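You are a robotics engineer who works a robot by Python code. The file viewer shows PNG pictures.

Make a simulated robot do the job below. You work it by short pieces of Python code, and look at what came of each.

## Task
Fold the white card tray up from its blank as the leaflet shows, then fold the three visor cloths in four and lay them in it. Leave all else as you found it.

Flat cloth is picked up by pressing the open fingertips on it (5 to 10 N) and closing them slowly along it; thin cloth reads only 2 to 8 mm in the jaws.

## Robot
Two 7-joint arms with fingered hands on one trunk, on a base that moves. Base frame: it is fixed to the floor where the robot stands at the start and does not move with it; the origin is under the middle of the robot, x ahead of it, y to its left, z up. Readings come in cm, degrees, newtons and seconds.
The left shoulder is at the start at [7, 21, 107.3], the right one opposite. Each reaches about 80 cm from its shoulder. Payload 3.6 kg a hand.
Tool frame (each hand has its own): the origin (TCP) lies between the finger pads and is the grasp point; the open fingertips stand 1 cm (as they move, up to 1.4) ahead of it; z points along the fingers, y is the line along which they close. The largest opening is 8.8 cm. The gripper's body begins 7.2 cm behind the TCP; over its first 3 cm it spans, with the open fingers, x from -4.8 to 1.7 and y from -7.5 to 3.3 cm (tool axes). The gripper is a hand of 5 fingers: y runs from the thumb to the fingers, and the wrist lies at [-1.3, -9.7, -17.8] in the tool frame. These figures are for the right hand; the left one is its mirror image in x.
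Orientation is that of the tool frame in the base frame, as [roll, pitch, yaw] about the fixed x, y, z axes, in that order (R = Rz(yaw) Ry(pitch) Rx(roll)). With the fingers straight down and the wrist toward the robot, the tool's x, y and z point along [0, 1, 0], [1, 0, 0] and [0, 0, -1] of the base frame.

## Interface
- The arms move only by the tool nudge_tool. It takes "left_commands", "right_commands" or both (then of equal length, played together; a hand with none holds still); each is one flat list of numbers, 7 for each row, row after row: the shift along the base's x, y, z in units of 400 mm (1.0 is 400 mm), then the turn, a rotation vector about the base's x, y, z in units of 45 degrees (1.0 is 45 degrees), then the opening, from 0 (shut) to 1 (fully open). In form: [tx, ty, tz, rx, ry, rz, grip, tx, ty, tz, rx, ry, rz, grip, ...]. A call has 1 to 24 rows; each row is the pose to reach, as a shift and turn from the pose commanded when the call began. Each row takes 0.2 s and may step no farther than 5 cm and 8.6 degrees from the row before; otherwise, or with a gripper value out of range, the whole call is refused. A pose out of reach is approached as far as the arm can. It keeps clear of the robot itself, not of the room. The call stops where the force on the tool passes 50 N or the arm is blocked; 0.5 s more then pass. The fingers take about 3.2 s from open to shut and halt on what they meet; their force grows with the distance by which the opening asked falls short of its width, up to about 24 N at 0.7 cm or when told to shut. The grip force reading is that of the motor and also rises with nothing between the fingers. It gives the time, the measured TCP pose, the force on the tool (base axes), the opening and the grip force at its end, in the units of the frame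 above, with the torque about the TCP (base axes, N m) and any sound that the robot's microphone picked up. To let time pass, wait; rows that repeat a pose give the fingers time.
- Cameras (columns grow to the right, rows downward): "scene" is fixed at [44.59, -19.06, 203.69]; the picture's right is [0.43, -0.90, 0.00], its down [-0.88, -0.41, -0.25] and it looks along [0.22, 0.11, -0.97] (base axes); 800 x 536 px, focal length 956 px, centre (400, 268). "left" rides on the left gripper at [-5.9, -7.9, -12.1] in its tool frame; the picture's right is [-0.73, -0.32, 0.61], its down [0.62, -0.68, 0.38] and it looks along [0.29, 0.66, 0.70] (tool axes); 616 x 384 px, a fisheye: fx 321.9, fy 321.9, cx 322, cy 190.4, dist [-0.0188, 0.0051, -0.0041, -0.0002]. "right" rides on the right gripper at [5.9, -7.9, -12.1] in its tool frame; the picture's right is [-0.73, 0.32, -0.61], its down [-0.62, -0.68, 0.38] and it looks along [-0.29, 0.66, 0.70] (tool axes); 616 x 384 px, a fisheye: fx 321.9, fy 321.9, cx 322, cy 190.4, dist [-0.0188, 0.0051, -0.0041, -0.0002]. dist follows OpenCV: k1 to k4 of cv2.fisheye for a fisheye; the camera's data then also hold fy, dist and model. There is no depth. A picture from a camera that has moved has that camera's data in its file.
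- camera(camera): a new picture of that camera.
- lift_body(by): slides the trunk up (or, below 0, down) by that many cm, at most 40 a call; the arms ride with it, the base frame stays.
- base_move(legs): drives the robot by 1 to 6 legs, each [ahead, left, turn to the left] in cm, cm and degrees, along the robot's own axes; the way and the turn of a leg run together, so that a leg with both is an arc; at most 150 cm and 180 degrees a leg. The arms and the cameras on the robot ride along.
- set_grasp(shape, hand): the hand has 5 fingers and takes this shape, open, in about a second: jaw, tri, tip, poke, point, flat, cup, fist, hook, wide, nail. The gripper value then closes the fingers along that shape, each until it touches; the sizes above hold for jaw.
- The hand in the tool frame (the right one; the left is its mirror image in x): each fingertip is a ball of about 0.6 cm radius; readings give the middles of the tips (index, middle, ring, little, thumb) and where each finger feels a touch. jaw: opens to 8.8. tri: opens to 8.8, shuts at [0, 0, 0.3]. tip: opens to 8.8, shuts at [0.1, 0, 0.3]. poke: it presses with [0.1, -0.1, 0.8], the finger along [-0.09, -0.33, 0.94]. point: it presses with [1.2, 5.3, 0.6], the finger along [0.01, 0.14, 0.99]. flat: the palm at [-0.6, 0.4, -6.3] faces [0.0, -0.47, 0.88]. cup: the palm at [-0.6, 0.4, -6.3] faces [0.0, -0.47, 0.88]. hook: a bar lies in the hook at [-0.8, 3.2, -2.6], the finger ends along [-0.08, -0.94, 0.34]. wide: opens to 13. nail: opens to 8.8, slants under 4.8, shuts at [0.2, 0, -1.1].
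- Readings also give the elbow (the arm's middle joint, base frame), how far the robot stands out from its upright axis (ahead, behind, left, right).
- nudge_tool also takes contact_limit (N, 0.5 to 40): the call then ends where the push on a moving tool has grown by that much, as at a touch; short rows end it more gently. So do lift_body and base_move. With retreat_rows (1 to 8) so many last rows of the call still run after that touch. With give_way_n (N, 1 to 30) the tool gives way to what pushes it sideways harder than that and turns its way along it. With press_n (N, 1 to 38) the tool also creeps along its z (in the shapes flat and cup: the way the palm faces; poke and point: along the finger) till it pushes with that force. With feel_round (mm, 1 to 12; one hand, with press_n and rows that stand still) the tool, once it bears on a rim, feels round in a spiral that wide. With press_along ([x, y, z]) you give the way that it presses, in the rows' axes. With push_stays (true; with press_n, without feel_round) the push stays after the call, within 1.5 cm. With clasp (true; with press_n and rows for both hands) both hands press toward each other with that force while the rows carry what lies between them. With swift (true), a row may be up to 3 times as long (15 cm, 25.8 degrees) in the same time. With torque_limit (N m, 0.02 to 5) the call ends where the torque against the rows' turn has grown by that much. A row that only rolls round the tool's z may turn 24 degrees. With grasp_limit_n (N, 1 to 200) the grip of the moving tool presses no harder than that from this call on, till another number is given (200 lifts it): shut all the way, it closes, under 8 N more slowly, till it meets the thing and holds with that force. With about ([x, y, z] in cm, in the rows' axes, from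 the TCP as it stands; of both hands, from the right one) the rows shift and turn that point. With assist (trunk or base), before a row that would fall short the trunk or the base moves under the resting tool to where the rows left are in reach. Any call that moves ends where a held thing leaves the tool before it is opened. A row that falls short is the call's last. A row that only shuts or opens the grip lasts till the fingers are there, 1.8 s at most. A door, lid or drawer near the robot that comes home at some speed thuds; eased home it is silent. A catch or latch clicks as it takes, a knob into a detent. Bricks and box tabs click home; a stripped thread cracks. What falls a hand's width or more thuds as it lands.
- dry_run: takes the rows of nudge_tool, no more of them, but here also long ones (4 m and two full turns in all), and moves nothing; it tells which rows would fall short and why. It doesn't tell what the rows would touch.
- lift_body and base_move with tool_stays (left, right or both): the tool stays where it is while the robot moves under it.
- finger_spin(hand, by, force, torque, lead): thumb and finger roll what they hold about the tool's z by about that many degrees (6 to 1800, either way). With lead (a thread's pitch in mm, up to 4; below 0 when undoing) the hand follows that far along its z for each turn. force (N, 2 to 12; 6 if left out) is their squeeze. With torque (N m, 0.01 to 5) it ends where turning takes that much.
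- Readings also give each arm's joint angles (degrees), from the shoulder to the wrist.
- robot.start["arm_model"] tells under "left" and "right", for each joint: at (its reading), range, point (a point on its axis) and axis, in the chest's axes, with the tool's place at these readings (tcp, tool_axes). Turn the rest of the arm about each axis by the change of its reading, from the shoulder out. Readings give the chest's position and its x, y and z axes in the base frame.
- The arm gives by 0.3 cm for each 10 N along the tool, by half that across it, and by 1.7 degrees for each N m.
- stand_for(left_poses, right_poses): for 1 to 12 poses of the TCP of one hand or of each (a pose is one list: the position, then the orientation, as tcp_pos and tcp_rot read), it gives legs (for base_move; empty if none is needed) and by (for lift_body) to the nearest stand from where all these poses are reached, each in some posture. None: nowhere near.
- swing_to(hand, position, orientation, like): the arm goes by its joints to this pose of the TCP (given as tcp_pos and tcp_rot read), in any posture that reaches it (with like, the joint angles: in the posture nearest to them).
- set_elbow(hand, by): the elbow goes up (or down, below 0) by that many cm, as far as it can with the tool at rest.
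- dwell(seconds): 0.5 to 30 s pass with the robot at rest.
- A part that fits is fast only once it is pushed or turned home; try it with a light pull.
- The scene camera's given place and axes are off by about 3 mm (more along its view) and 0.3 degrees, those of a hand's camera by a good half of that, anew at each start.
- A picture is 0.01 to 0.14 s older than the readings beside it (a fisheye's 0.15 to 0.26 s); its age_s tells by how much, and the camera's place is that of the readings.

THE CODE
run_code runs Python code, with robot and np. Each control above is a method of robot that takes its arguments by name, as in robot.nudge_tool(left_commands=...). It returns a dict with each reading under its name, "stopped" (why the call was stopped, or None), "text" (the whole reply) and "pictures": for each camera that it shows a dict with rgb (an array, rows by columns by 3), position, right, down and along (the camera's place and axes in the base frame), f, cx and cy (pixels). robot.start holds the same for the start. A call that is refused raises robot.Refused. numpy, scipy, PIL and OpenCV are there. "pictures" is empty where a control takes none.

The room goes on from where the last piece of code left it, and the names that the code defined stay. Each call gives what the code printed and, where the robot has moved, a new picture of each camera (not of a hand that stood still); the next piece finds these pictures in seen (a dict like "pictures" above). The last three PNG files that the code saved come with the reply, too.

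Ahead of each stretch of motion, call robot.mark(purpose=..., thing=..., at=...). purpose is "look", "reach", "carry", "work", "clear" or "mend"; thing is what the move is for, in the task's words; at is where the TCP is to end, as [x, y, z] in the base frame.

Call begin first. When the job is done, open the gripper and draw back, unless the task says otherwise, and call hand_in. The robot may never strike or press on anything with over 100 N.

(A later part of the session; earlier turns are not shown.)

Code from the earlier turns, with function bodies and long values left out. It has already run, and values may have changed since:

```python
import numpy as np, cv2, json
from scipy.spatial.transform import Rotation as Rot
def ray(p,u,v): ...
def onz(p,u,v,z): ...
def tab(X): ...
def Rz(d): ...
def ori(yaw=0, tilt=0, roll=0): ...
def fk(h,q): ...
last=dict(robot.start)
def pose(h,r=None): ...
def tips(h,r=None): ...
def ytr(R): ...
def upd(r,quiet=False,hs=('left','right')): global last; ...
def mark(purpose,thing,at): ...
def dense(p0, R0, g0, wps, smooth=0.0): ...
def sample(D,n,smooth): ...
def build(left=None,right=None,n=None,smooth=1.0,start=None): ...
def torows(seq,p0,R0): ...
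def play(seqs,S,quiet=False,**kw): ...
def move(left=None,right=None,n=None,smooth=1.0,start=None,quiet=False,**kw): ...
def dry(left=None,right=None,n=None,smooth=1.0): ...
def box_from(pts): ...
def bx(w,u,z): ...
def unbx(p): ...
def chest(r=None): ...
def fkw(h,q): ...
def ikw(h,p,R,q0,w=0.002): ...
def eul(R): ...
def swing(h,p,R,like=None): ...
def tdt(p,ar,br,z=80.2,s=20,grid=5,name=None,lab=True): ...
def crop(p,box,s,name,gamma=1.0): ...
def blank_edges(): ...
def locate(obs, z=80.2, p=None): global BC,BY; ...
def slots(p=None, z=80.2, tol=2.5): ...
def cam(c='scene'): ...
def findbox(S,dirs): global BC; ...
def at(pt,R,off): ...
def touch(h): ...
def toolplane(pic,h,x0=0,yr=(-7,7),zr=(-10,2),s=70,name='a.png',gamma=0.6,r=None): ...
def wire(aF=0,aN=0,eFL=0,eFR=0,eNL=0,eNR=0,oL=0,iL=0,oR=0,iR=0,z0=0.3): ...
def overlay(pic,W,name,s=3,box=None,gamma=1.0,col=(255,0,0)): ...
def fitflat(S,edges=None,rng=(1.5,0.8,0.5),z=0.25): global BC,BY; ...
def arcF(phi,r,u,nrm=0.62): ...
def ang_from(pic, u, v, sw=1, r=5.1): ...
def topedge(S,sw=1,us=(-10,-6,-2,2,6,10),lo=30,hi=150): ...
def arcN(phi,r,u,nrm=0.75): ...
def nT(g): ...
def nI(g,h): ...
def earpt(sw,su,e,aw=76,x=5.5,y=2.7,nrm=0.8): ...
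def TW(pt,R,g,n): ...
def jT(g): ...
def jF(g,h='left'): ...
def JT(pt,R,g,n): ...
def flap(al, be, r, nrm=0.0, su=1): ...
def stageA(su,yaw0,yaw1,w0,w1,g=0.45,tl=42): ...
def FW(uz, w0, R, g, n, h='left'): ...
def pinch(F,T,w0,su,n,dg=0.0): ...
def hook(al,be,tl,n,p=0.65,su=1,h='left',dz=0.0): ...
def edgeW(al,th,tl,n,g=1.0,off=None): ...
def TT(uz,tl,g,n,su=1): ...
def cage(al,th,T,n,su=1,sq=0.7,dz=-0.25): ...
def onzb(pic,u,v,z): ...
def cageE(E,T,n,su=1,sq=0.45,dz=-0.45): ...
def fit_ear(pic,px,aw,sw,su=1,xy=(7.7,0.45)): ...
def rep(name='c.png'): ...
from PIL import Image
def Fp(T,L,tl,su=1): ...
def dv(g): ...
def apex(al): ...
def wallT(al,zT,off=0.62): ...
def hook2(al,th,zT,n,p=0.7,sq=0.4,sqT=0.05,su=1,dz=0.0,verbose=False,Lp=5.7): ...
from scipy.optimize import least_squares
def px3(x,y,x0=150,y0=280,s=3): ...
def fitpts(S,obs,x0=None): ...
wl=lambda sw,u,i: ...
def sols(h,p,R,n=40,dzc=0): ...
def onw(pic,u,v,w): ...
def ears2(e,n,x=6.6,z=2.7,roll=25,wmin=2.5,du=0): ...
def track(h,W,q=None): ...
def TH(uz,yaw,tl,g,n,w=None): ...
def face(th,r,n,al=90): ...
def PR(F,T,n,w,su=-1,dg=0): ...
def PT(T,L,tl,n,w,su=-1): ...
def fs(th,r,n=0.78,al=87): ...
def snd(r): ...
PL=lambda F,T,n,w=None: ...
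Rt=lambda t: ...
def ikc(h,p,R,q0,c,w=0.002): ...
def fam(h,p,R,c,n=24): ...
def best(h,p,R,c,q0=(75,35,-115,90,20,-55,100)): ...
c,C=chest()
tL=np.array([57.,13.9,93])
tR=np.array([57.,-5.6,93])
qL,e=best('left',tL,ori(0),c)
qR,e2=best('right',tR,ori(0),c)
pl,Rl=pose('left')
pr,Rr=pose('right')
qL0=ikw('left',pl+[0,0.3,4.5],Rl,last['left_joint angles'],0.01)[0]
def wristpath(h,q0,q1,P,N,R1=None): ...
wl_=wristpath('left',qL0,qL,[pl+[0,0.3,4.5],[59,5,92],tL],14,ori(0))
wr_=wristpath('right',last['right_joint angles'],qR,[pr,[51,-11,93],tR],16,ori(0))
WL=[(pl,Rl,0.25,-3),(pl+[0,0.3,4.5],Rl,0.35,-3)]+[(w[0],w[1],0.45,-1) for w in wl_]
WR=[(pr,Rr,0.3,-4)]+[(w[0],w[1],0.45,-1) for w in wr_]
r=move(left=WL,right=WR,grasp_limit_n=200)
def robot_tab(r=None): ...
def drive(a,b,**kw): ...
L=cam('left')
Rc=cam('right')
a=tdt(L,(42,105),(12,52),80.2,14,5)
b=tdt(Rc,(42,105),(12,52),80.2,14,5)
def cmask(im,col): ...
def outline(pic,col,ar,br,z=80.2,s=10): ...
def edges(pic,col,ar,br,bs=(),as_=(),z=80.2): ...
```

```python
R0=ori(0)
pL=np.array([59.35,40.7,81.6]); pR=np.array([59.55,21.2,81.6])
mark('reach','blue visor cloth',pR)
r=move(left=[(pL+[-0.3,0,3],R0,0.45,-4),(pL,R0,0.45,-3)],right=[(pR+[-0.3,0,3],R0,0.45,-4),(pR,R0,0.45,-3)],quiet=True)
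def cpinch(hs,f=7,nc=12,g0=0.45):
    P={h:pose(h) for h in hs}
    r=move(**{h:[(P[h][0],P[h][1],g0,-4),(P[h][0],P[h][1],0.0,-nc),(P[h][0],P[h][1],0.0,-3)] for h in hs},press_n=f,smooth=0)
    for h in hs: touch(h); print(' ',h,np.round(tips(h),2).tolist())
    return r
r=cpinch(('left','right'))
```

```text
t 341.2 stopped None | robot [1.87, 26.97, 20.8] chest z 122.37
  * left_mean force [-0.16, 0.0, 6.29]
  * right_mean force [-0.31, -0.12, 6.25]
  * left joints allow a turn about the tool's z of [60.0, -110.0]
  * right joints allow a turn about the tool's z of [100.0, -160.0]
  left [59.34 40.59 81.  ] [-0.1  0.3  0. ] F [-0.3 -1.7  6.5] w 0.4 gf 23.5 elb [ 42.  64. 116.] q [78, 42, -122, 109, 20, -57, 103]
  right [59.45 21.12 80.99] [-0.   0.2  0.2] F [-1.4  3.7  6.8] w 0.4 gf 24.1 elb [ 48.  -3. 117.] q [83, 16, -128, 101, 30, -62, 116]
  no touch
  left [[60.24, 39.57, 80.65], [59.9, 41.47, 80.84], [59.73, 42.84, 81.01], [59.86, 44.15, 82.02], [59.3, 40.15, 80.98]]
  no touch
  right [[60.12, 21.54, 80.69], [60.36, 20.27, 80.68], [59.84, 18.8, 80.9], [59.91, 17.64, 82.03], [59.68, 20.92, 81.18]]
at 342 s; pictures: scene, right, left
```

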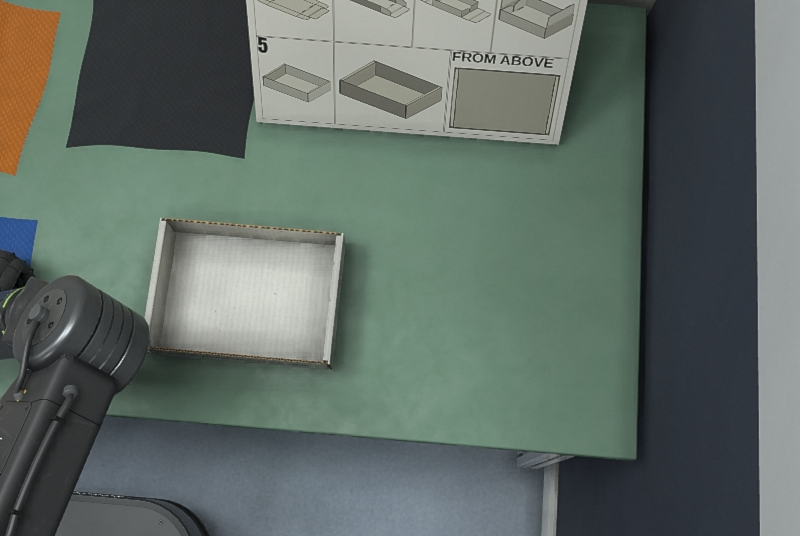

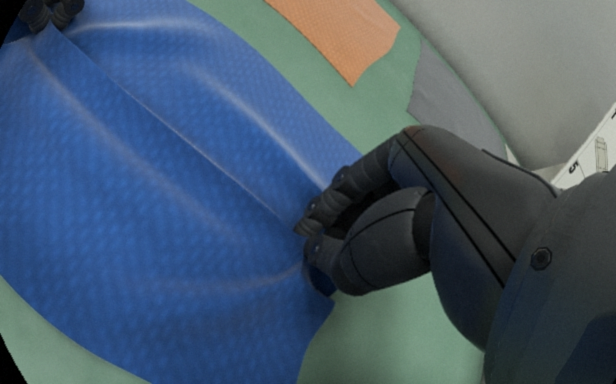

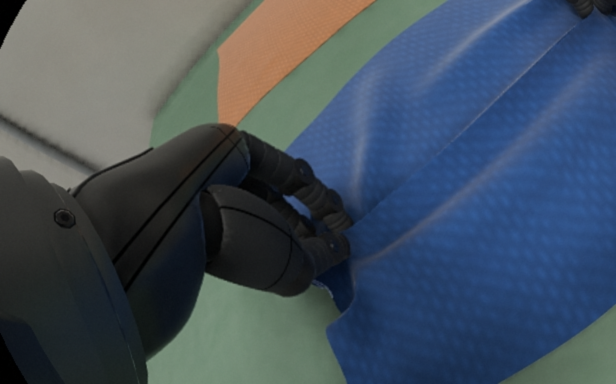

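```python
pl,_=pose('left'); pr,_=pose('right')
def both(path,pl,pr,yaw=0):
    WL=[(pl+np.array(d)+[0,sp,0],ori(yaw,t),g,n) for d,t,g,n,sp in path]; WR=[(pr+np.array(d)-[0,sp,0],ori(yaw,t),g,n) for d,t,g,n,sp in path]; return dict(left=WL,right=WR)
W=both([((0.5,0,4),0,0,-3,0),((3,0,10),0,0,-4,0.1),((7,0,14),0,0,-4,0.15)],pl,pr)
d=dry(**W)
mark('work','blue visor cloth: first fold',W['right'][-1][0])
r=move(**W); snd(r)
```

```text
11 rows: every row is in reach
left fingertips at the last pose, as now bent (base frame): [[49.0, 60.8, 94.4], [47.8, 62.4, 94.5], [47.2, 63.6, 94.7], [46.9, 64.9, 95.7], [47.9, 61.1, 94.7]]
right fingertips at the last pose, as now bent (base frame): [[55.3, 43.8, 94.4], [56.1, 42.4, 94.4], [55.9, 40.8, 94.6], [56.5, 39.7, 95.7], [55.2, 42.9, 94.8]]
t 345.6 stopped None | robot [1.87, 26.97, 20.8] chest z 122.31
  * left joints allow a turn about the tool's z of [40.0, -100.0]
  * right joints allow a turn about the tool's z of [80.0, -40.0]
  left [66.34 40.71 94.74] [ 0.  -0.5  0.1] F [-0.6 -2.8 -0.8] w 0.12 gf 24.2 elb [ 42.  65. 124.] q [98, 43, -118, 108, 48, -56, 84]
  right [66.57 20.88 94.75] [-0.1 -0.   0.2] F [-0.6  2.6 -0.6] w 0.19 gf 24.0 elb [ 48.  -5. 125.] q [98, 22, -117, 100, 52, -62, 96]
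SOUND []
at 346 s; pictures: scene, right, left
```

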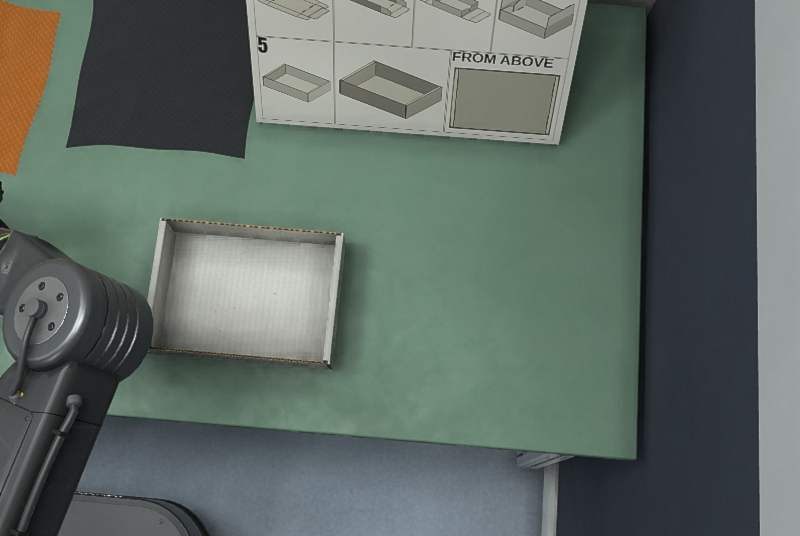

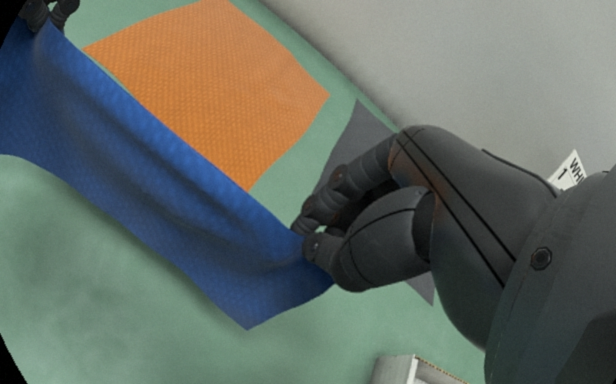

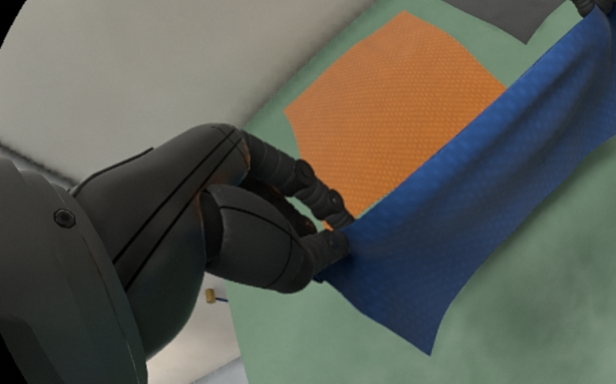

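```python
L=cam('left'); Rc=cam('right')
def ona(pic,u,v,a):
    o,d=ray(pic,u,v); o=tab(o); d=tab(d); return o+d*(a-o[0])/d[0]
for a in (64,66): print(ona(Rc,248,329,a).round(1),ona(L,431,354,a).round(1))
pl,_=pose('left'); pr,_=pose('right')
lay=[((-1.2,0,-3.0),3,0,-3,0),((-4.2,0,-7.0),10,0,-4,0),((-8.2,0,-10.6),18,0,-4,0),((-11.2,0,-12.3),23,0,-3,0),((-13,0,-12.8),25,0,-3,-0.1)]
rel=[((-13.3,0,-12.4),25,0.2,-3,-0.1),((-14.3,0,-12.1),25,0.36,-3,-0.1),((-17,0,-11.3),22,0.45,-3,0),((-18,0,-6),15,0.45,-3,0)]
W=both(lay+rel,pl,pr); 
W1=both(lay,pl,pr)
d=dry(**W); track('left',W['left'][::2]); track('right',W['right'][::2])
```

```text
[64.  18.3 85.1] [64.  51.7 54.4]
[66.  15.1 76.9] [66.  58.  34.9]
29 rows: right hand would fall short: row 11, 12, 13, 14, 15, 16, 17, 18, 19, 20, 21, 22, 23, 24 (row 11: joint 3, 6 at its end (1 is at the shoulder); short by 1.3 cm and 2.0 degrees; another posture of the arm reaches the last pose; with assist the robot looks for a place from which the rows are in reach)
left fingertips at the last pose, as now bent (base frame): [[32.2, 54.4, 88.5], [31.0, 56.0, 88.7], [30.3, 57.3, 88.7], [29.7, 58.5, 89.7], [31.2, 54.8, 88.7]]
right fingertips at the last pose, as now bent (base frame): [[38.5, 37.6, 88.6], [39.3, 36.1, 88.5], [39.1, 34.5, 88.6], [39.4, 33.3, 89.8], [38.2, 36.6, 88.8]]
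[  93.   44. -119.  111.   36.  -57.   91.] 0.01 [ 42.  65. 122.]
[  74.   46. -123.  120.   -6.  -71.  114.] 0.02 [ 40.  66. 114.]
[  56.   49. -117.  122.  -26.  -79.  114.] 0.03 [ 36.  67. 109.]
[  49.   52. -110.  125.  -28.  -79.  109.] 0.02 [ 34.  68. 108.]
[ 20.  58. -67. 142. -13. -79.  80.] 0.27 [ 25.  70. 105.]
[  94.   21. -119.  102.   42.  -63.  103.] 0.01 [ 48.  -5. 123.]
[  89.    9. -140.  111.   16.  -79.  139.] 0.06 [ 49.   1. 120.]
[  87.    7. -145.  111.   10.  -79.  145.] 4.94 [ 49.   1. 118.]
[  88.    7. -145.  113.   11.  -79.  145.] 5.75 [ 49.   1. 119.]
[ 109.   -9. -145.  131.   36.  -79.  160.] 2.45 [ 47.  10. 130.]
at 346 s; pictures: scene
```

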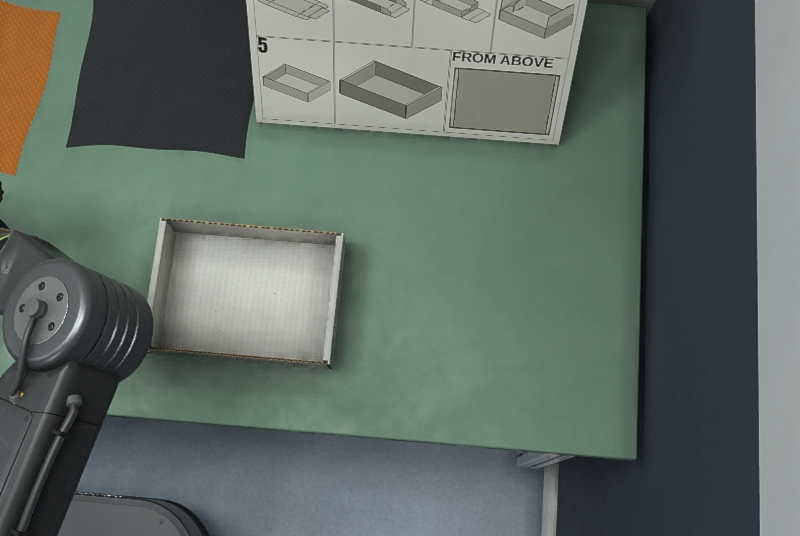

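```python
for db,tl in ((-5,16),(-5,12)):
    lay=[((1.5,db*0.8,-1.0),0,0,-4,0),((0.5,db,-3.2),2,0,-2,0),((-2.5,db,-7.0),tl*0.4,0,-4,0),((-6.5,db,-10.6),tl*0.75,0,-4,0),((-9.5,db,-12.4),tl*0.95,0,-3,0),((-11,db,-13.0),tl,0,-2,-0.1)]
    rel=[((-11.2,db,-12.7),tl,0.2,-3,-0.1),((-12.0,db,-12.6),tl,0.36,-3,-0.1),((-15.5,db,-12.4),tl*0.7,0.42,-3,0),((-16.5,db,-6),tl*0.3,0.45,-3,0)]
    W=both(lay+rel,pl,pr); d=dry(**W); track('right',W['right'][3:])
```

```text
31 rows: every row is in reach
left fingertips at the last pose, as now bent (base frame): [[35.4, 50.2, 88.3], [34.2, 51.8, 88.6], [33.5, 53.2, 88.7], [33.0, 54.4, 89.7], [34.3, 50.6, 88.7]]
right fingertips at the last pose, as now bent (base frame): [[41.6, 33.4, 88.4], [42.4, 32.0, 88.3], [42.3, 30.3, 88.6], [42.8, 29.2, 89.7], [41.4, 32.5, 88.8]]
[  81.   29. -126.  112.   12.  -71.  118.] 0.02 [ 46.  -9. 116.]
[  77.   28. -128.  115.    3.  -78.  122.] 0.01 [ 45.  -9. 114.]
[  87.   16. -145.  116.    8.  -79.  141.] 0.23 [ 48.  -3. 118.]
[  88.   16. -145.  116.    8.  -79.  141.] 0.37 [ 48.  -3. 119.]
[  88.   17. -145.  118.    8.  -79.  141.] 0.83 [ 48.  -4. 119.]
[  89.   17. -145.  123.   11.  -79.  141.] 1.09 [ 48.  -4. 119.]
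[ 100.   20. -140.  134.   24.  -78.  137.] 0.01 [ 48.  -5. 125.]
31 rows: every row is in reach
left fingertips at the last pose, as now bent (base frame): [[35.3, 50.2, 88.3], [34.2, 51.8, 88.6], [33.5, 53.2, 88.7], [33.0, 54.4, 89.7], [34.3, 50.6, 88.7]]
right fingertips at the last pose, as now bent (base frame): [[41.6, 33.4, 88.4], [42.4, 32.0, 88.3], [42.3, 30.3, 88.6], [42.8, 29.2, 89.7], [41.4, 32.5, 88.8]]
[  82.   29. -125.  111.   16.  -69.  116.] 0.02 [ 46.  -9. 117.]
[  78.   29. -127.  114.    8.  -75.  120.] 0.0 [ 45.  -9. 115.]
[  76.   28. -128.  116.    6.  -78.  122.] 0.0 [ 45.  -9. 114.]
[  77.   29. -128.  117.    6.  -78.  122.] 0.0 [ 45.  -9. 114.]
[  80.   26. -133.  118.    7.  -79.  127.] 0.04 [ 46.  -8. 116.]
[  89.   16. -145.  124.   14.  -79.  141.] 0.06 [ 48.  -3. 120.]
[ 101.   20. -141.  134.   26.  -76.  137.] 0.01 [ 48.  -5. 126.]
at 346 s; pictures: scene
```

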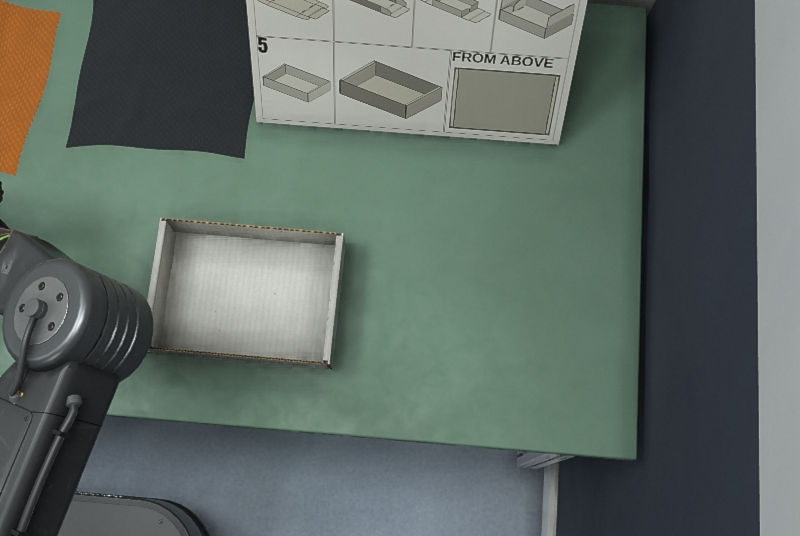

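```python
db,tl=-5,12
lay=[((1.8,db*0.8,-1.0),0,0,-4,0),((1.0,db,-2.8),1,0,-2,0),((-3.5,db,-5.2),tl*0.35,0,-4,0),((-7.2,db,-8.8),tl*0.7,0,-4,0),((-10.2,db,-11.9),tl*0.95,0,-3,0),((-11.7,db,-13.0),tl,0,-2,-0.1)]
W=both(lay,pl,pr); d=dry(**W)
if d['text'].startswith('every'):
    mark('work','blue visor cloth: first fold',W['right'][-1][0])
    r=move(**W); snd(r)
    L=cam('left'); Rc=cam('right')
    a=tdt(L,(45,75),(8,44),80.3,16,5); b=tdt(Rc,(45,75),(8,44),80.3,16,5); Image.fromarray(np.hstack([a,b])).save('t1.png')
```

```text
19 rows: every row is in reach
left fingertips at the last pose, as now bent (base frame): [[39.9, 51.8, 81.5], [38.7, 53.4, 81.7], [38.0, 54.8, 81.7], [37.4, 55.9, 82.7], [38.9, 52.2, 81.7]]
right fingertips at the last pose, as now bent (base frame): [[46.1, 35.2, 81.5], [46.9, 33.8, 81.5], [46.7, 32.1, 81.6], [47.1, 31.0, 82.8], [45.9, 34.2, 81.8]]
t 350.5 stopped None | robot [1.87, 26.97, 20.8] chest z 122.41
  * left joints allow a turn about the tool's z of [310.0, 0.0]
  * right joints allow a turn about the tool's z of [0.0, -350.0]
  left [54.62 35.58 81.74] [-0.  12.2  0. ] F [ 0.7 -1.9  0.1] w 0.12 gf 24.3 elb [ 42.  62. 113.] q [72, 36, -125, 119, 0, -78, 117]
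  right [54.83 15.9  81.73] [ 0.1 11.9 -0.3] F [-0.7  1.5  0.7] w 0.19 gf 23.6 elb [ 45.  -9. 114.] q [76, 28, -129, 117, 6, -79, 122]
SOUND []
at 351 s; pictures: scene, right, left, t1.png
```

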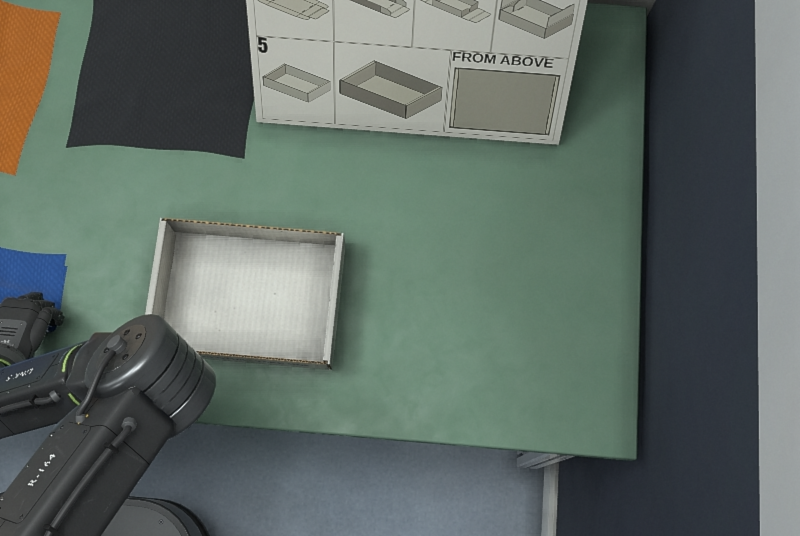

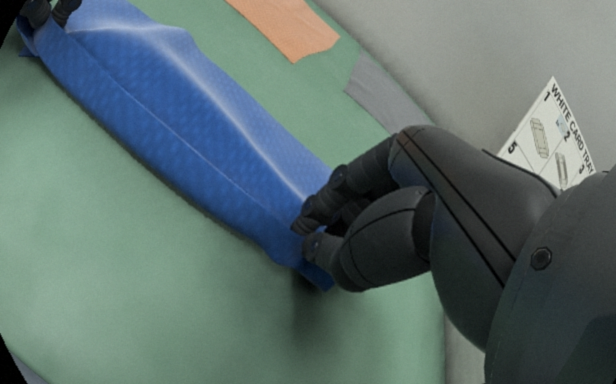

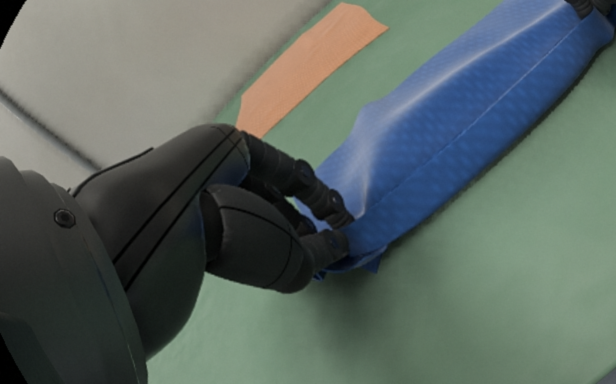

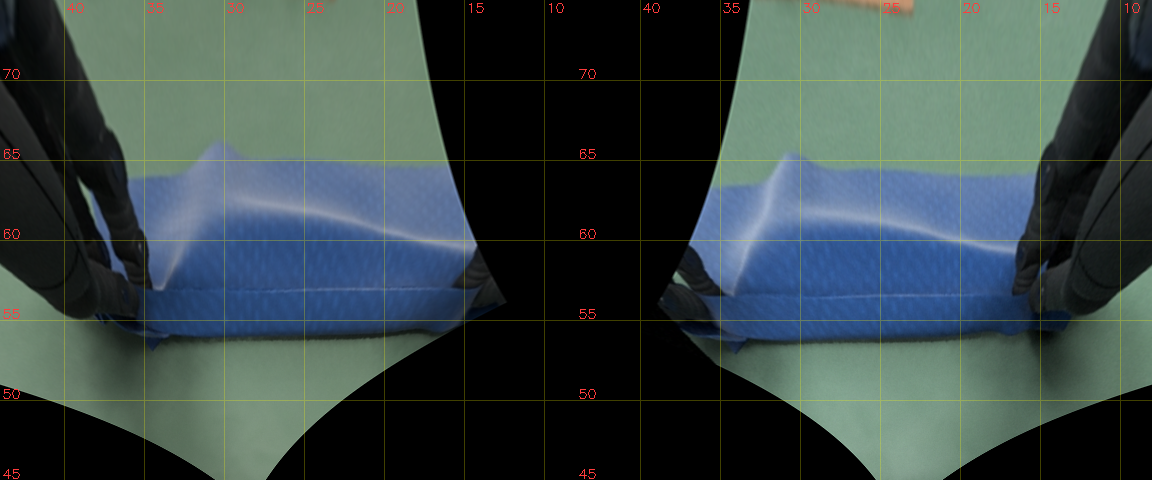

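```python
crop(L,(270,150,450,310),6,'l.png',0.6); crop(Rc,(0,0,160,120),6,'r.png',0.6); S=cam(); crop(S,(0,230,110,350),8,'s.png',0.7)
```

```text
at 351 s; pictures: l.png, r.png, s.png
```

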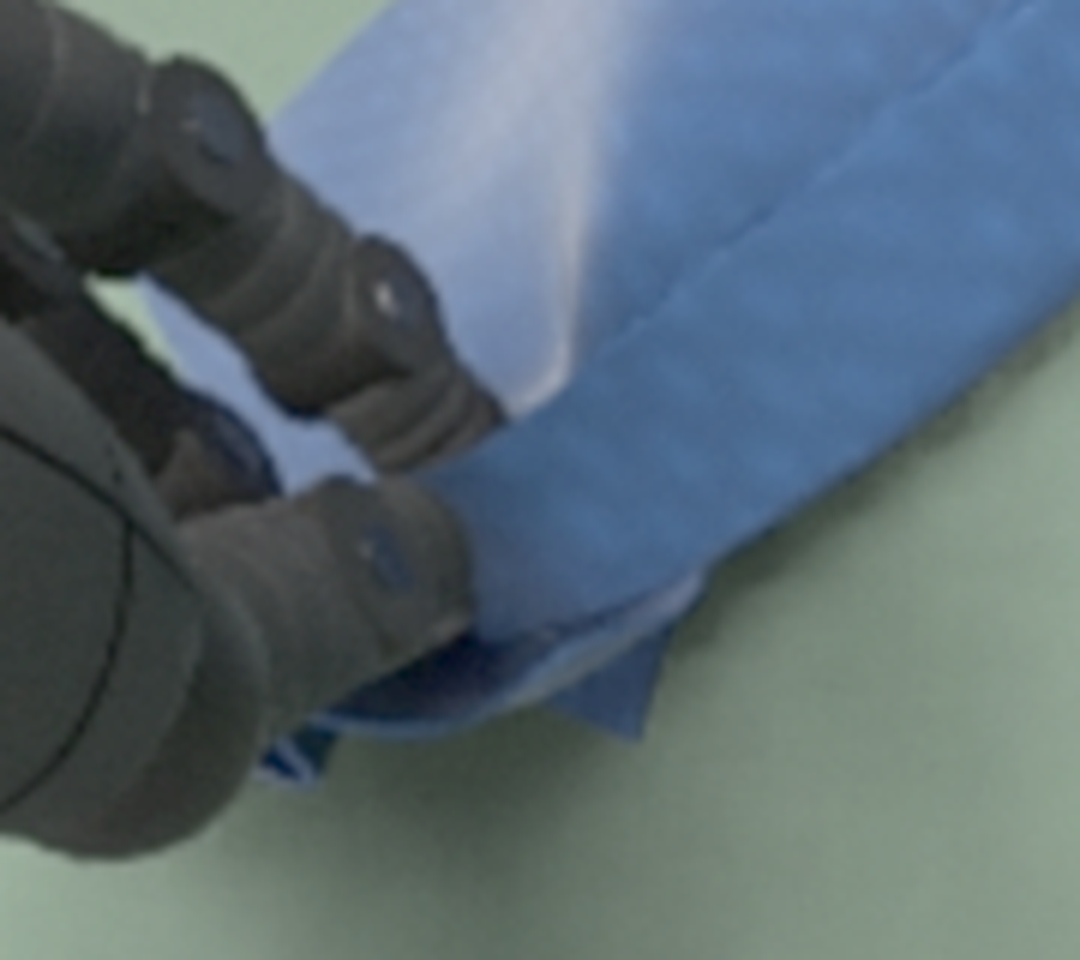

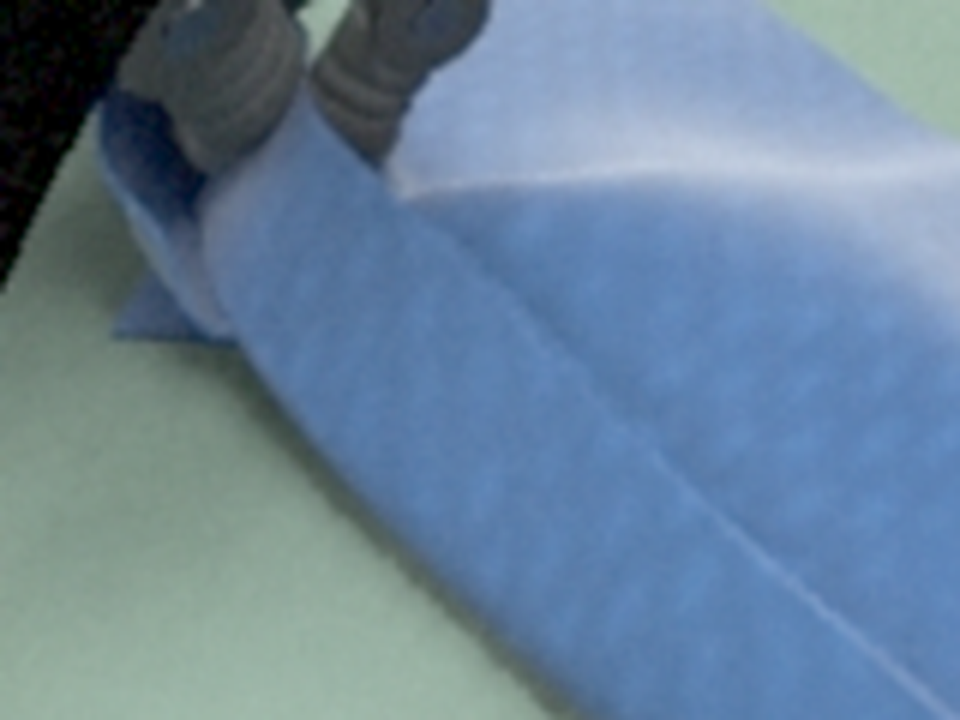

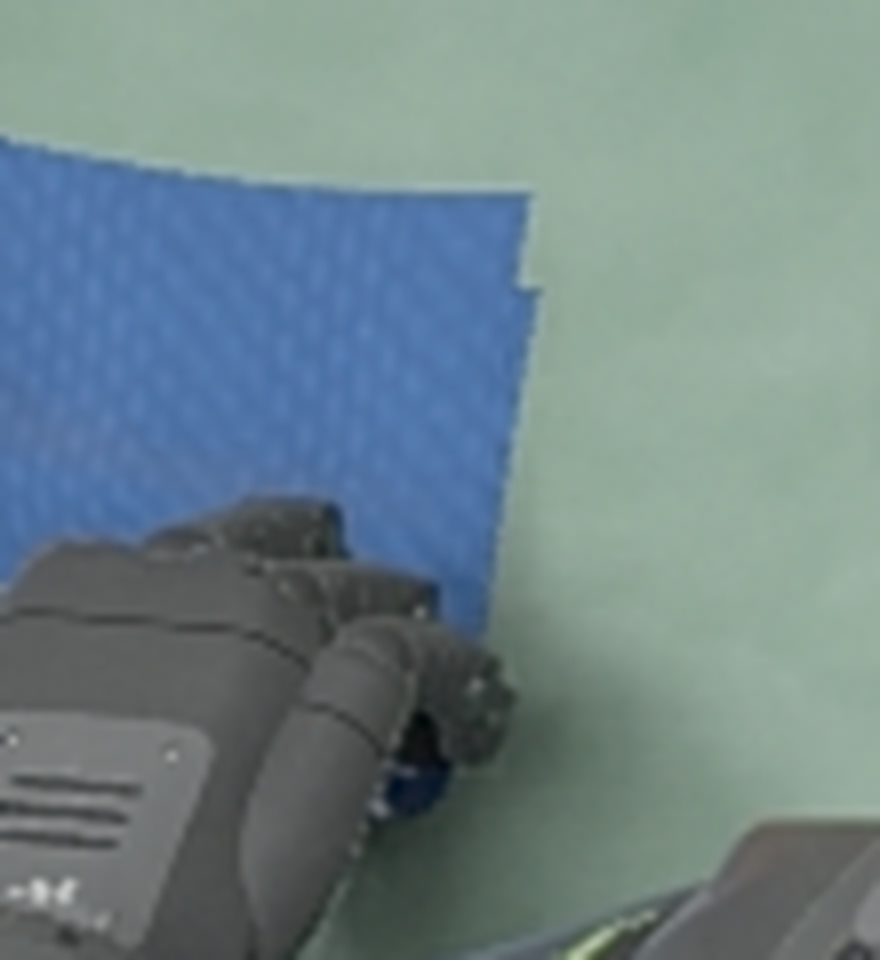

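```python
pl,_=pose('left'); pr,_=pose('right'); am=(pl[0]+pr[0])/2; zm=(pl[2]+pr[2])/2
def absp(path): return [((a-am,db,z-zm),t,g,n,sp) for a,db,z,t,g,n,sp in path]
back=absp([(50,0,85.5,2,0,-4,0.05),(44,0,89.5,-10,0,-4,0.1),(40,0,89,-16,0,-3,0.1),(39.7,0,87.3,-18,0,-2,0.1)])
fwd=absp([(45,0,86.6,-20,0,-3,0.1),(52,0,85.3,-22,0,-4,0.1),(57,0,83.0,-24,0,-3,0.1),(60,0,82.0,-25,0,-3,0.0)])
W=both(back,pl,pr); d=dry(**W); track('right',both(back+fwd,pl,pr)['right']); track('left',both(back+fwd,pl,pr)['left']); d2=dry(**both(back+fwd,pl,pr))
```

```text
13 rows: every row is in reach
left fingertips at the last pose, as now bent (base frame): [[25.6, 46.6, 86.6], [24.6, 48.2, 87.0], [23.9, 49.6, 87.2], [23.8, 50.9, 88.1], [24.7, 47.0, 87.2]]
right fingertips at the last pose, as now bent (base frame): [[31.9, 29.7, 86.7], [32.6, 28.3, 86.6], [32.6, 26.7, 87.1], [33.6, 25.8, 88.1], [31.9, 28.9, 87.3]]
[  85.   29. -130.  129.   20.  -79.  123.] 0.01 [ 46. -10. 118.]
[  92.   31. -126.  139.   37.  -79.  121.] 0.01 [ 46. -11. 122.]
[  90.   31. -127.  142.   41.  -79.  123.] 0.15 [ 46. -10. 121.]
[  88.   30. -128.  140.   40.  -77.  122.] 0.0 [ 46. -10. 120.]
[  91.   32. -126.  130.   48.  -68.  111.] 0.01 [ 46. -11. 121.]
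[  91.   30. -124.  114.   58.  -59.   97.] 0.01 [ 46. -10. 121.]
[  87.   26. -123.   99.   66.  -54.   84.] 0.01 [ 47.  -8. 120.]
[  85.   24. -122.   89.   72.  -53.   76.] 0.01 [ 47.  -7. 119.]
[  80.   38. -125.  131.   16.  -79.  115.] 0.01 [ 43.  63. 116.]
[  90.   39. -126.  142.   34.  -79.  116.] 0.01 [ 43.  63. 121.]
[  88.   37. -126.  142.   39.  -78.  116.] 1.22 [ 44.  62. 120.]
[  86.   38. -127.  142.   37.  -77.  117.] 0.12 [ 44.  63. 119.]
[  89.   38. -125.  132.   46.  -68.  107.] 0.01 [ 44.  63. 120.]
[  89.   36. -123.  116.   56.  -60.   93.] 0.01 [ 44.  61. 121.]
[  87.   31. -122.  101.   64.  -55.   82.] 0.01 [ 45.  59. 119.]
[  85.   28. -121.   91.   70.  -53.   74.] 0.01 [ 46.  58. 118.]
26 rows: every row is in reach
left fingertips at the last pose, as now bent (base frame): [[44.6, 53.6, 81.2], [43.6, 55.3, 81.7], [42.9, 56.6, 81.9], [42.9, 58.0, 82.7], [43.8, 54.1, 81.9]]
right fingertips at the last pose, as now bent (base frame): [[50.8, 37.0, 81.4], [51.5, 35.5, 81.2], [51.6, 33.9, 81.8], [52.6, 33.0, 82.7], [50.9, 36.1, 81.9]]
at 351 s; pictures: scene
```

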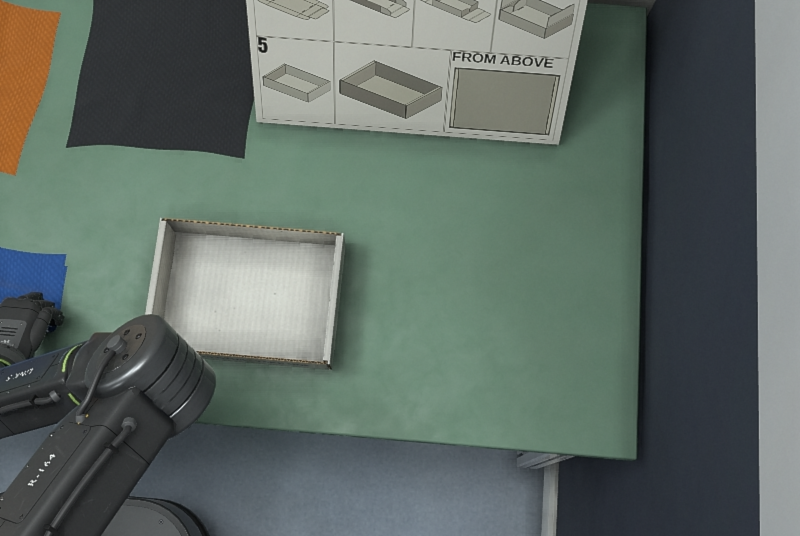

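```python
back=absp([(50,0,86,2,0,-4,0.05),(44.5,0,90.5,-12,0,-4,0.1),(40.8,0,91.3,-20,0,-3,0.1),(39.7,0,89.5,-21,0,-2,0.1),(39.7,0,87.0,-21,0,-2,0.1)])
W=both(back,pl,pr); d=dry(**W)
if d['text'].startswith('every'):
    mark('mend','blue visor cloth: tucked corner',W['right'][-1][0])
    r=move(**W); snd(r)
```

```text
15 rows: every row is in reach
left fingertips at the last pose, as now bent (base frame): [[25.6, 46.6, 86.2], [24.6, 48.2, 86.7], [23.9, 49.6, 86.9], [23.8, 50.9, 87.8], [24.7, 47.0, 86.9]]
right fingertips at the last pose, as now bent (base frame): [[31.9, 29.7, 86.4], [32.6, 28.3, 86.2], [32.6, 26.7, 86.8], [33.6, 25.8, 87.7], [31.9, 28.9, 87.0]]
t 354.2 stopped None | robot [1.87, 26.97, 20.8] chest z 122.28
  * left joints allow a turn about the tool's z of [50.0, -90.0]
  * right joints allow a turn about the tool's z of [100.0, -60.0]
  left [39.58 35.66 86.99] [ -0.1 -21.1  -0.1] F [-1.7 -2.2  0.1] w 0.12 gf 23.5 elb [ 44.  62. 120.] q [90, 37, -130, 141, 41, -73, 117]
  right [39.75 15.8  87.01] [ -0.1 -21.1  -0.1] F [ 0.3  2.8 -0.5] w 0.15 gf 24.1 elb [ 46.  -9. 122.] q [93, 28, -131, 139, 44, -71, 123]
SOUND []
at 355 s; pictures: scene, right, left
```

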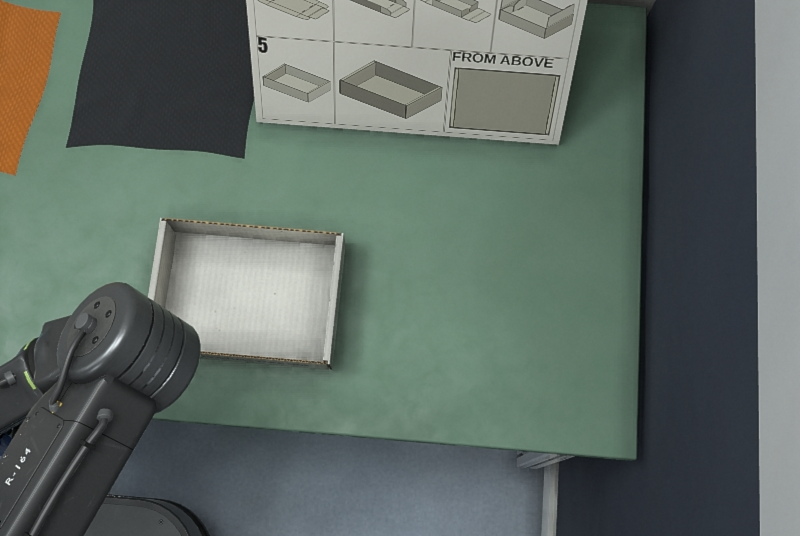

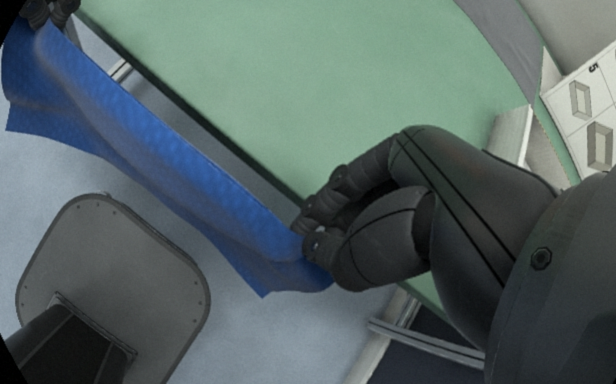

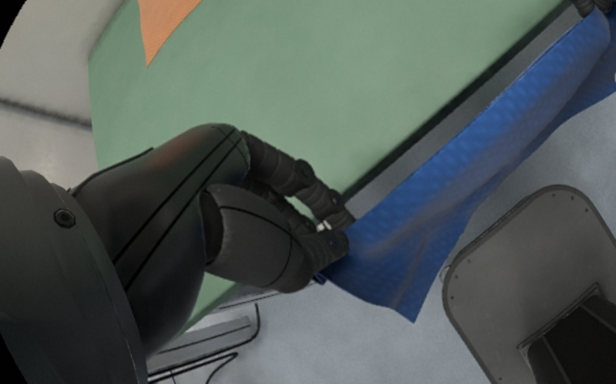

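```python
fwd=absp([(45,0,86.3,-22,0,-3,0.1),(52,0,85.0,-24,0,-4,0.1),(57,0,82.9,-25,0,-3,0.1),(60,0,82.0,-25,0,-3,0.0)])
W=both(fwd,pl,pr); d=dry(**W)
if d['text'].startswith('every'):
    mark('work','blue visor cloth: first fold',W['right'][-1][0])
    r=move(**W); snd(r)
    L=cam('left'); Rc=cam('right')
    a=tdt(L,(42,72),(8,44),80.3,16,5); b=tdt(Rc,(42,72),(8,44),80.3,16,5); Image.fromarray(np.hstack([a,b])).save('t1.png')
```

```text
13 rows: every row is in reach
left fingertips at the last pose, as now bent (base frame): [[44.6, 53.6, 81.2], [43.6, 55.3, 81.7], [42.9, 56.6, 81.9], [42.9, 58.0, 82.7], [43.9, 54.1, 81.9]]
right fingertips at the last pose, as now bent (base frame): [[50.9, 37.0, 81.4], [51.6, 35.5, 81.2], [51.6, 33.9, 81.7], [52.7, 33.1, 82.7], [51.0, 36.2, 81.9]]
t 357.8 stopped None | robot [1.87, 26.97, 20.8] chest z 122.14
  * left joints allow a turn about the tool's z of [100.0, -70.0]
  * right joints allow a turn about the tool's z of [70.0, -100.0]
  left [59.89 35.62 81.95] [  0.1 -24.9   0. ] F [-1.7 -0.6  0.2] w 0.12 gf 24.3 elb [ 46.  58. 119.] q [86, 28, -122, 92, 70, -52, 75]
  right [60.12 15.9  81.93] [  0.2 -25.2   0.2] F [ 0.4  0.9 -0.9] w 0.15 gf 24.1 elb [ 47.  -6. 120.] q [88, 23, -125, 90, 74, -50, 77]
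SOUND []
at 358 s; pictures: scene, right, left, t1.png
```

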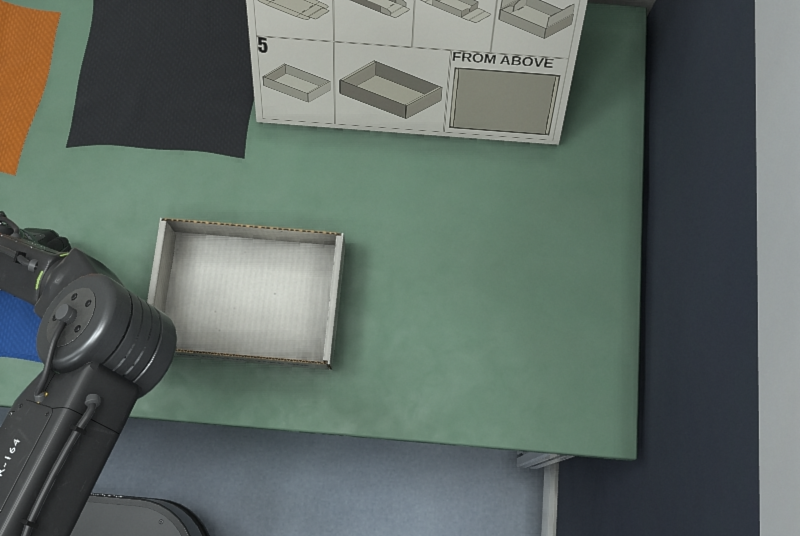

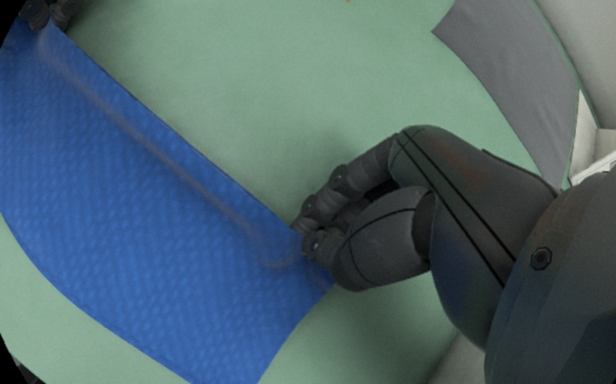

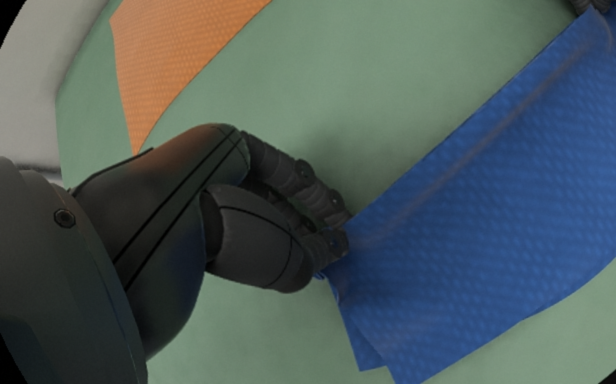

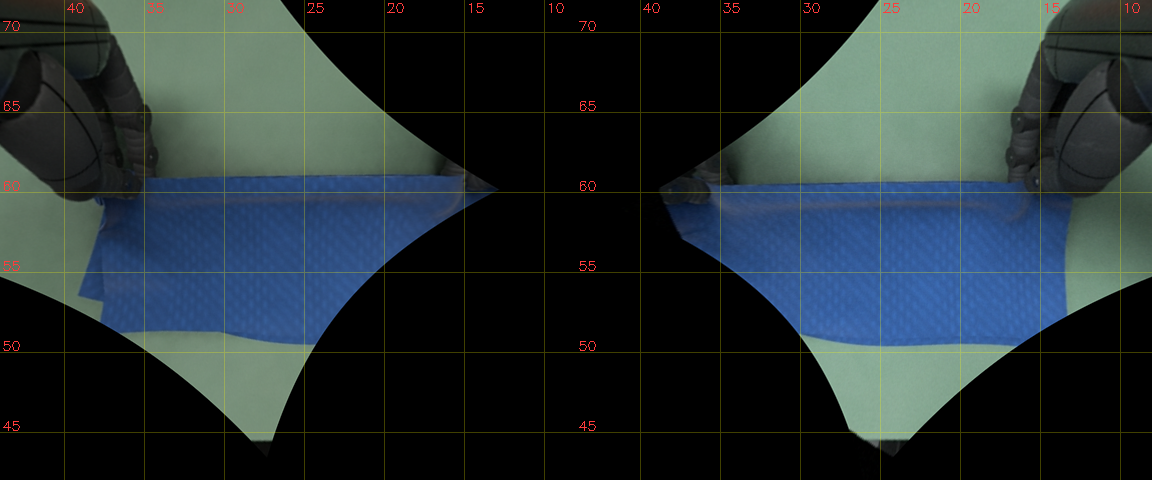

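```python
fwd=absp([(61.2,0,82.0,-36,0,-2,0.0),(63.5,0,81.9,-46,0,-3,0.0),(65,0,81.9,-46,0,-2,0.0)])
W=both(fwd,pl,pr); d=dry(**W); track('right',W['right'])
if d['text'].startswith('every'):
    mark('work','blue visor cloth: first fold',W['right'][-1][0])
    r=move(**W); snd(r); touch('left'); touch('right')
    L=cam('left'); Rc=cam('right')
    a=tdt(L,(42,72),(8,44),80.3,16,5); b=tdt(Rc,(42,72),(8,44),80.3,16,5); Image.fromarray(np.hstack([a,b])).save('t1.png')
```

```text
7 rows: every row is in reach
left fingertips at the last pose, as now bent (base frame): [[49.0, 55.2, 81.0], [48.2, 57.0, 81.6], [47.6, 58.3, 81.8], [47.9, 59.8, 82.4], [48.5, 55.8, 81.8]]
right fingertips at the last pose, as now bent (base frame): [[55.3, 38.6, 81.2], [56.0, 37.2, 81.0], [56.2, 35.7, 81.7], [57.5, 34.9, 82.3], [55.6, 37.9, 81.7]]
[  83.   20. -118.   75.   91.  -58.   57.] 0.02 [ 48.  -4. 117.]
[  77.   11. -112.   51.  102.  -70.   38.] 0.03 [ 48.   0. 114.]
[  76.    8. -111.   42.  103.  -72.   33.] 0.01 [ 48.   2. 114.]
t 359.8 stopped None | robot [1.87, 26.97, 20.8] chest z 122.4
  * right_touch [None, [-0.88, 2.67, 0.0], None, None, None]
  * left joints allow a turn about the tool's z of [40.0, -30.0]
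  * right joints allow a turn about the tool's z of [30.0, -40.0]
  left [65.   35.59 81.92] [  0.1 -46.    0. ] F [-2.8  0.1  0.5] w 0.12 gf 23.7 elb [ 48.  49. 114.] q [77, 12, -112, 46, 103, -70, 33]
  right [65.18 15.97 81.89] [ -0.  -45.9   0. ] F [0.8 0.  0.4] w 0.12 gf 24.0 elb [ 48.   2. 114.] q [76, 8, -114, 42, 105, -70, 33]
SOUND []
  no touch
  touch mid off [ 0.02  1.75 -0.44] box [ 6.28 26.44 -0.03] centre [ 4.75 26.42  0.92]
at 360 s; pictures: scene, right, left, t1.png
```

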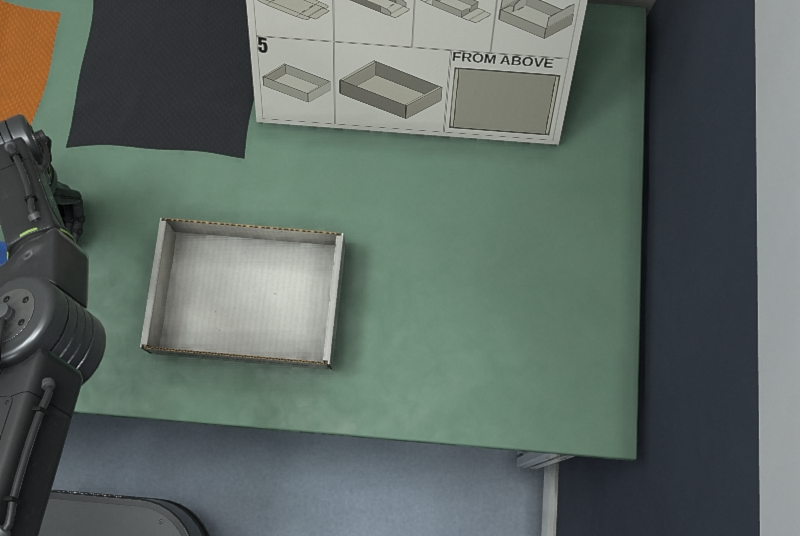

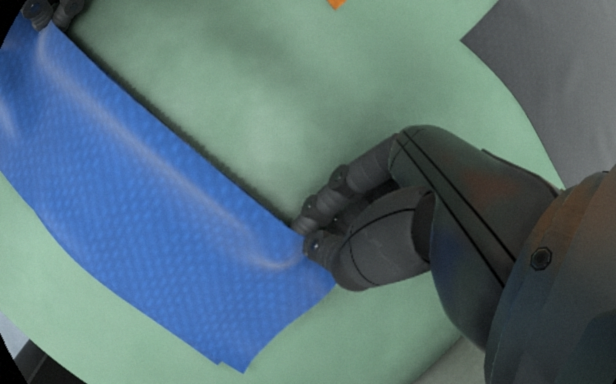

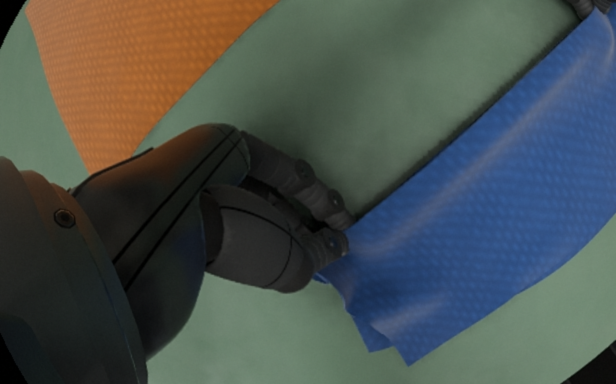

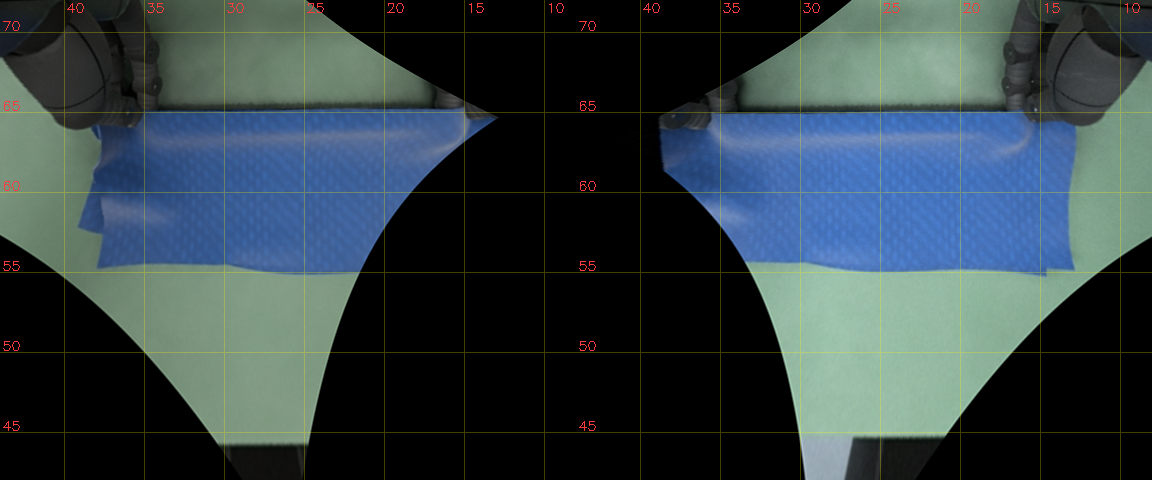

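```python
rel=absp([(65.0,0,82.6,-42,0.16,-3,0.0),(65.5,0,83.2,-38,0.32,-3,0.0),(68.3,0,83.6,-30,0.4,-3,0.0),(69,0,88,-18,0.45,-3,0.0),(64,0,94,-8,0.45,-4,0.0)])
W=both(rel,pl,pr); d=dry(**W)
if d['text'].startswith('every'):
    mark('clear','blue visor cloth',W['right'][-1][0])
    r=move(**W); snd(r)
    L=cam('left'); Rc=cam('right')
    a=tdt(L,(46,76),(8,44),80.4,16,5); b=tdt(Rc,(46,76),(8,44),80.4,16,5); Image.fromarray(np.hstack([a,b])).save('t1.png')
```

```text
16 rows: every row is in reach
left fingertips at the last pose, as now bent (base frame): [[48.4, 55.0, 93.5], [47.3, 56.6, 93.8], [46.6, 58.0, 94.0], [46.4, 59.3, 94.9], [47.6, 55.4, 94.0]]
right fingertips at the last pose, as now bent (base frame): [[54.7, 38.3, 93.6], [55.5, 36.8, 93.5], [55.3, 35.2, 93.9], [56.1, 34.3, 94.9], [54.7, 37.5, 94.1]]
t 364.0 stopped None | robot [1.87, 26.97, 20.8] chest z 122.23
  * left joints allow a turn about the tool's z of [40.0, -80.0]
  * right joints allow a turn about the tool's z of [80.0, -40.0]
  left [63.87 35.59 94.01] [ 0.2 -7.9  0.3] F [-0.8  0.7 -0.8] w 3.81 gf 0.1 elb [ 45.  60. 126.] q [102, 33, -123, 107, 60, -57, 88]
  right [64.14 15.79 94.02] [ 0.  -7.9  0.1] F [-0.  -0.3 -0.9] w 3.88 gf 0.2 elb [ 46.  -9. 128.] q [104, 27, -126, 105, 62, -55, 91]
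SOUND []
at 364 s; pictures: scene, right, left, t1.png
```

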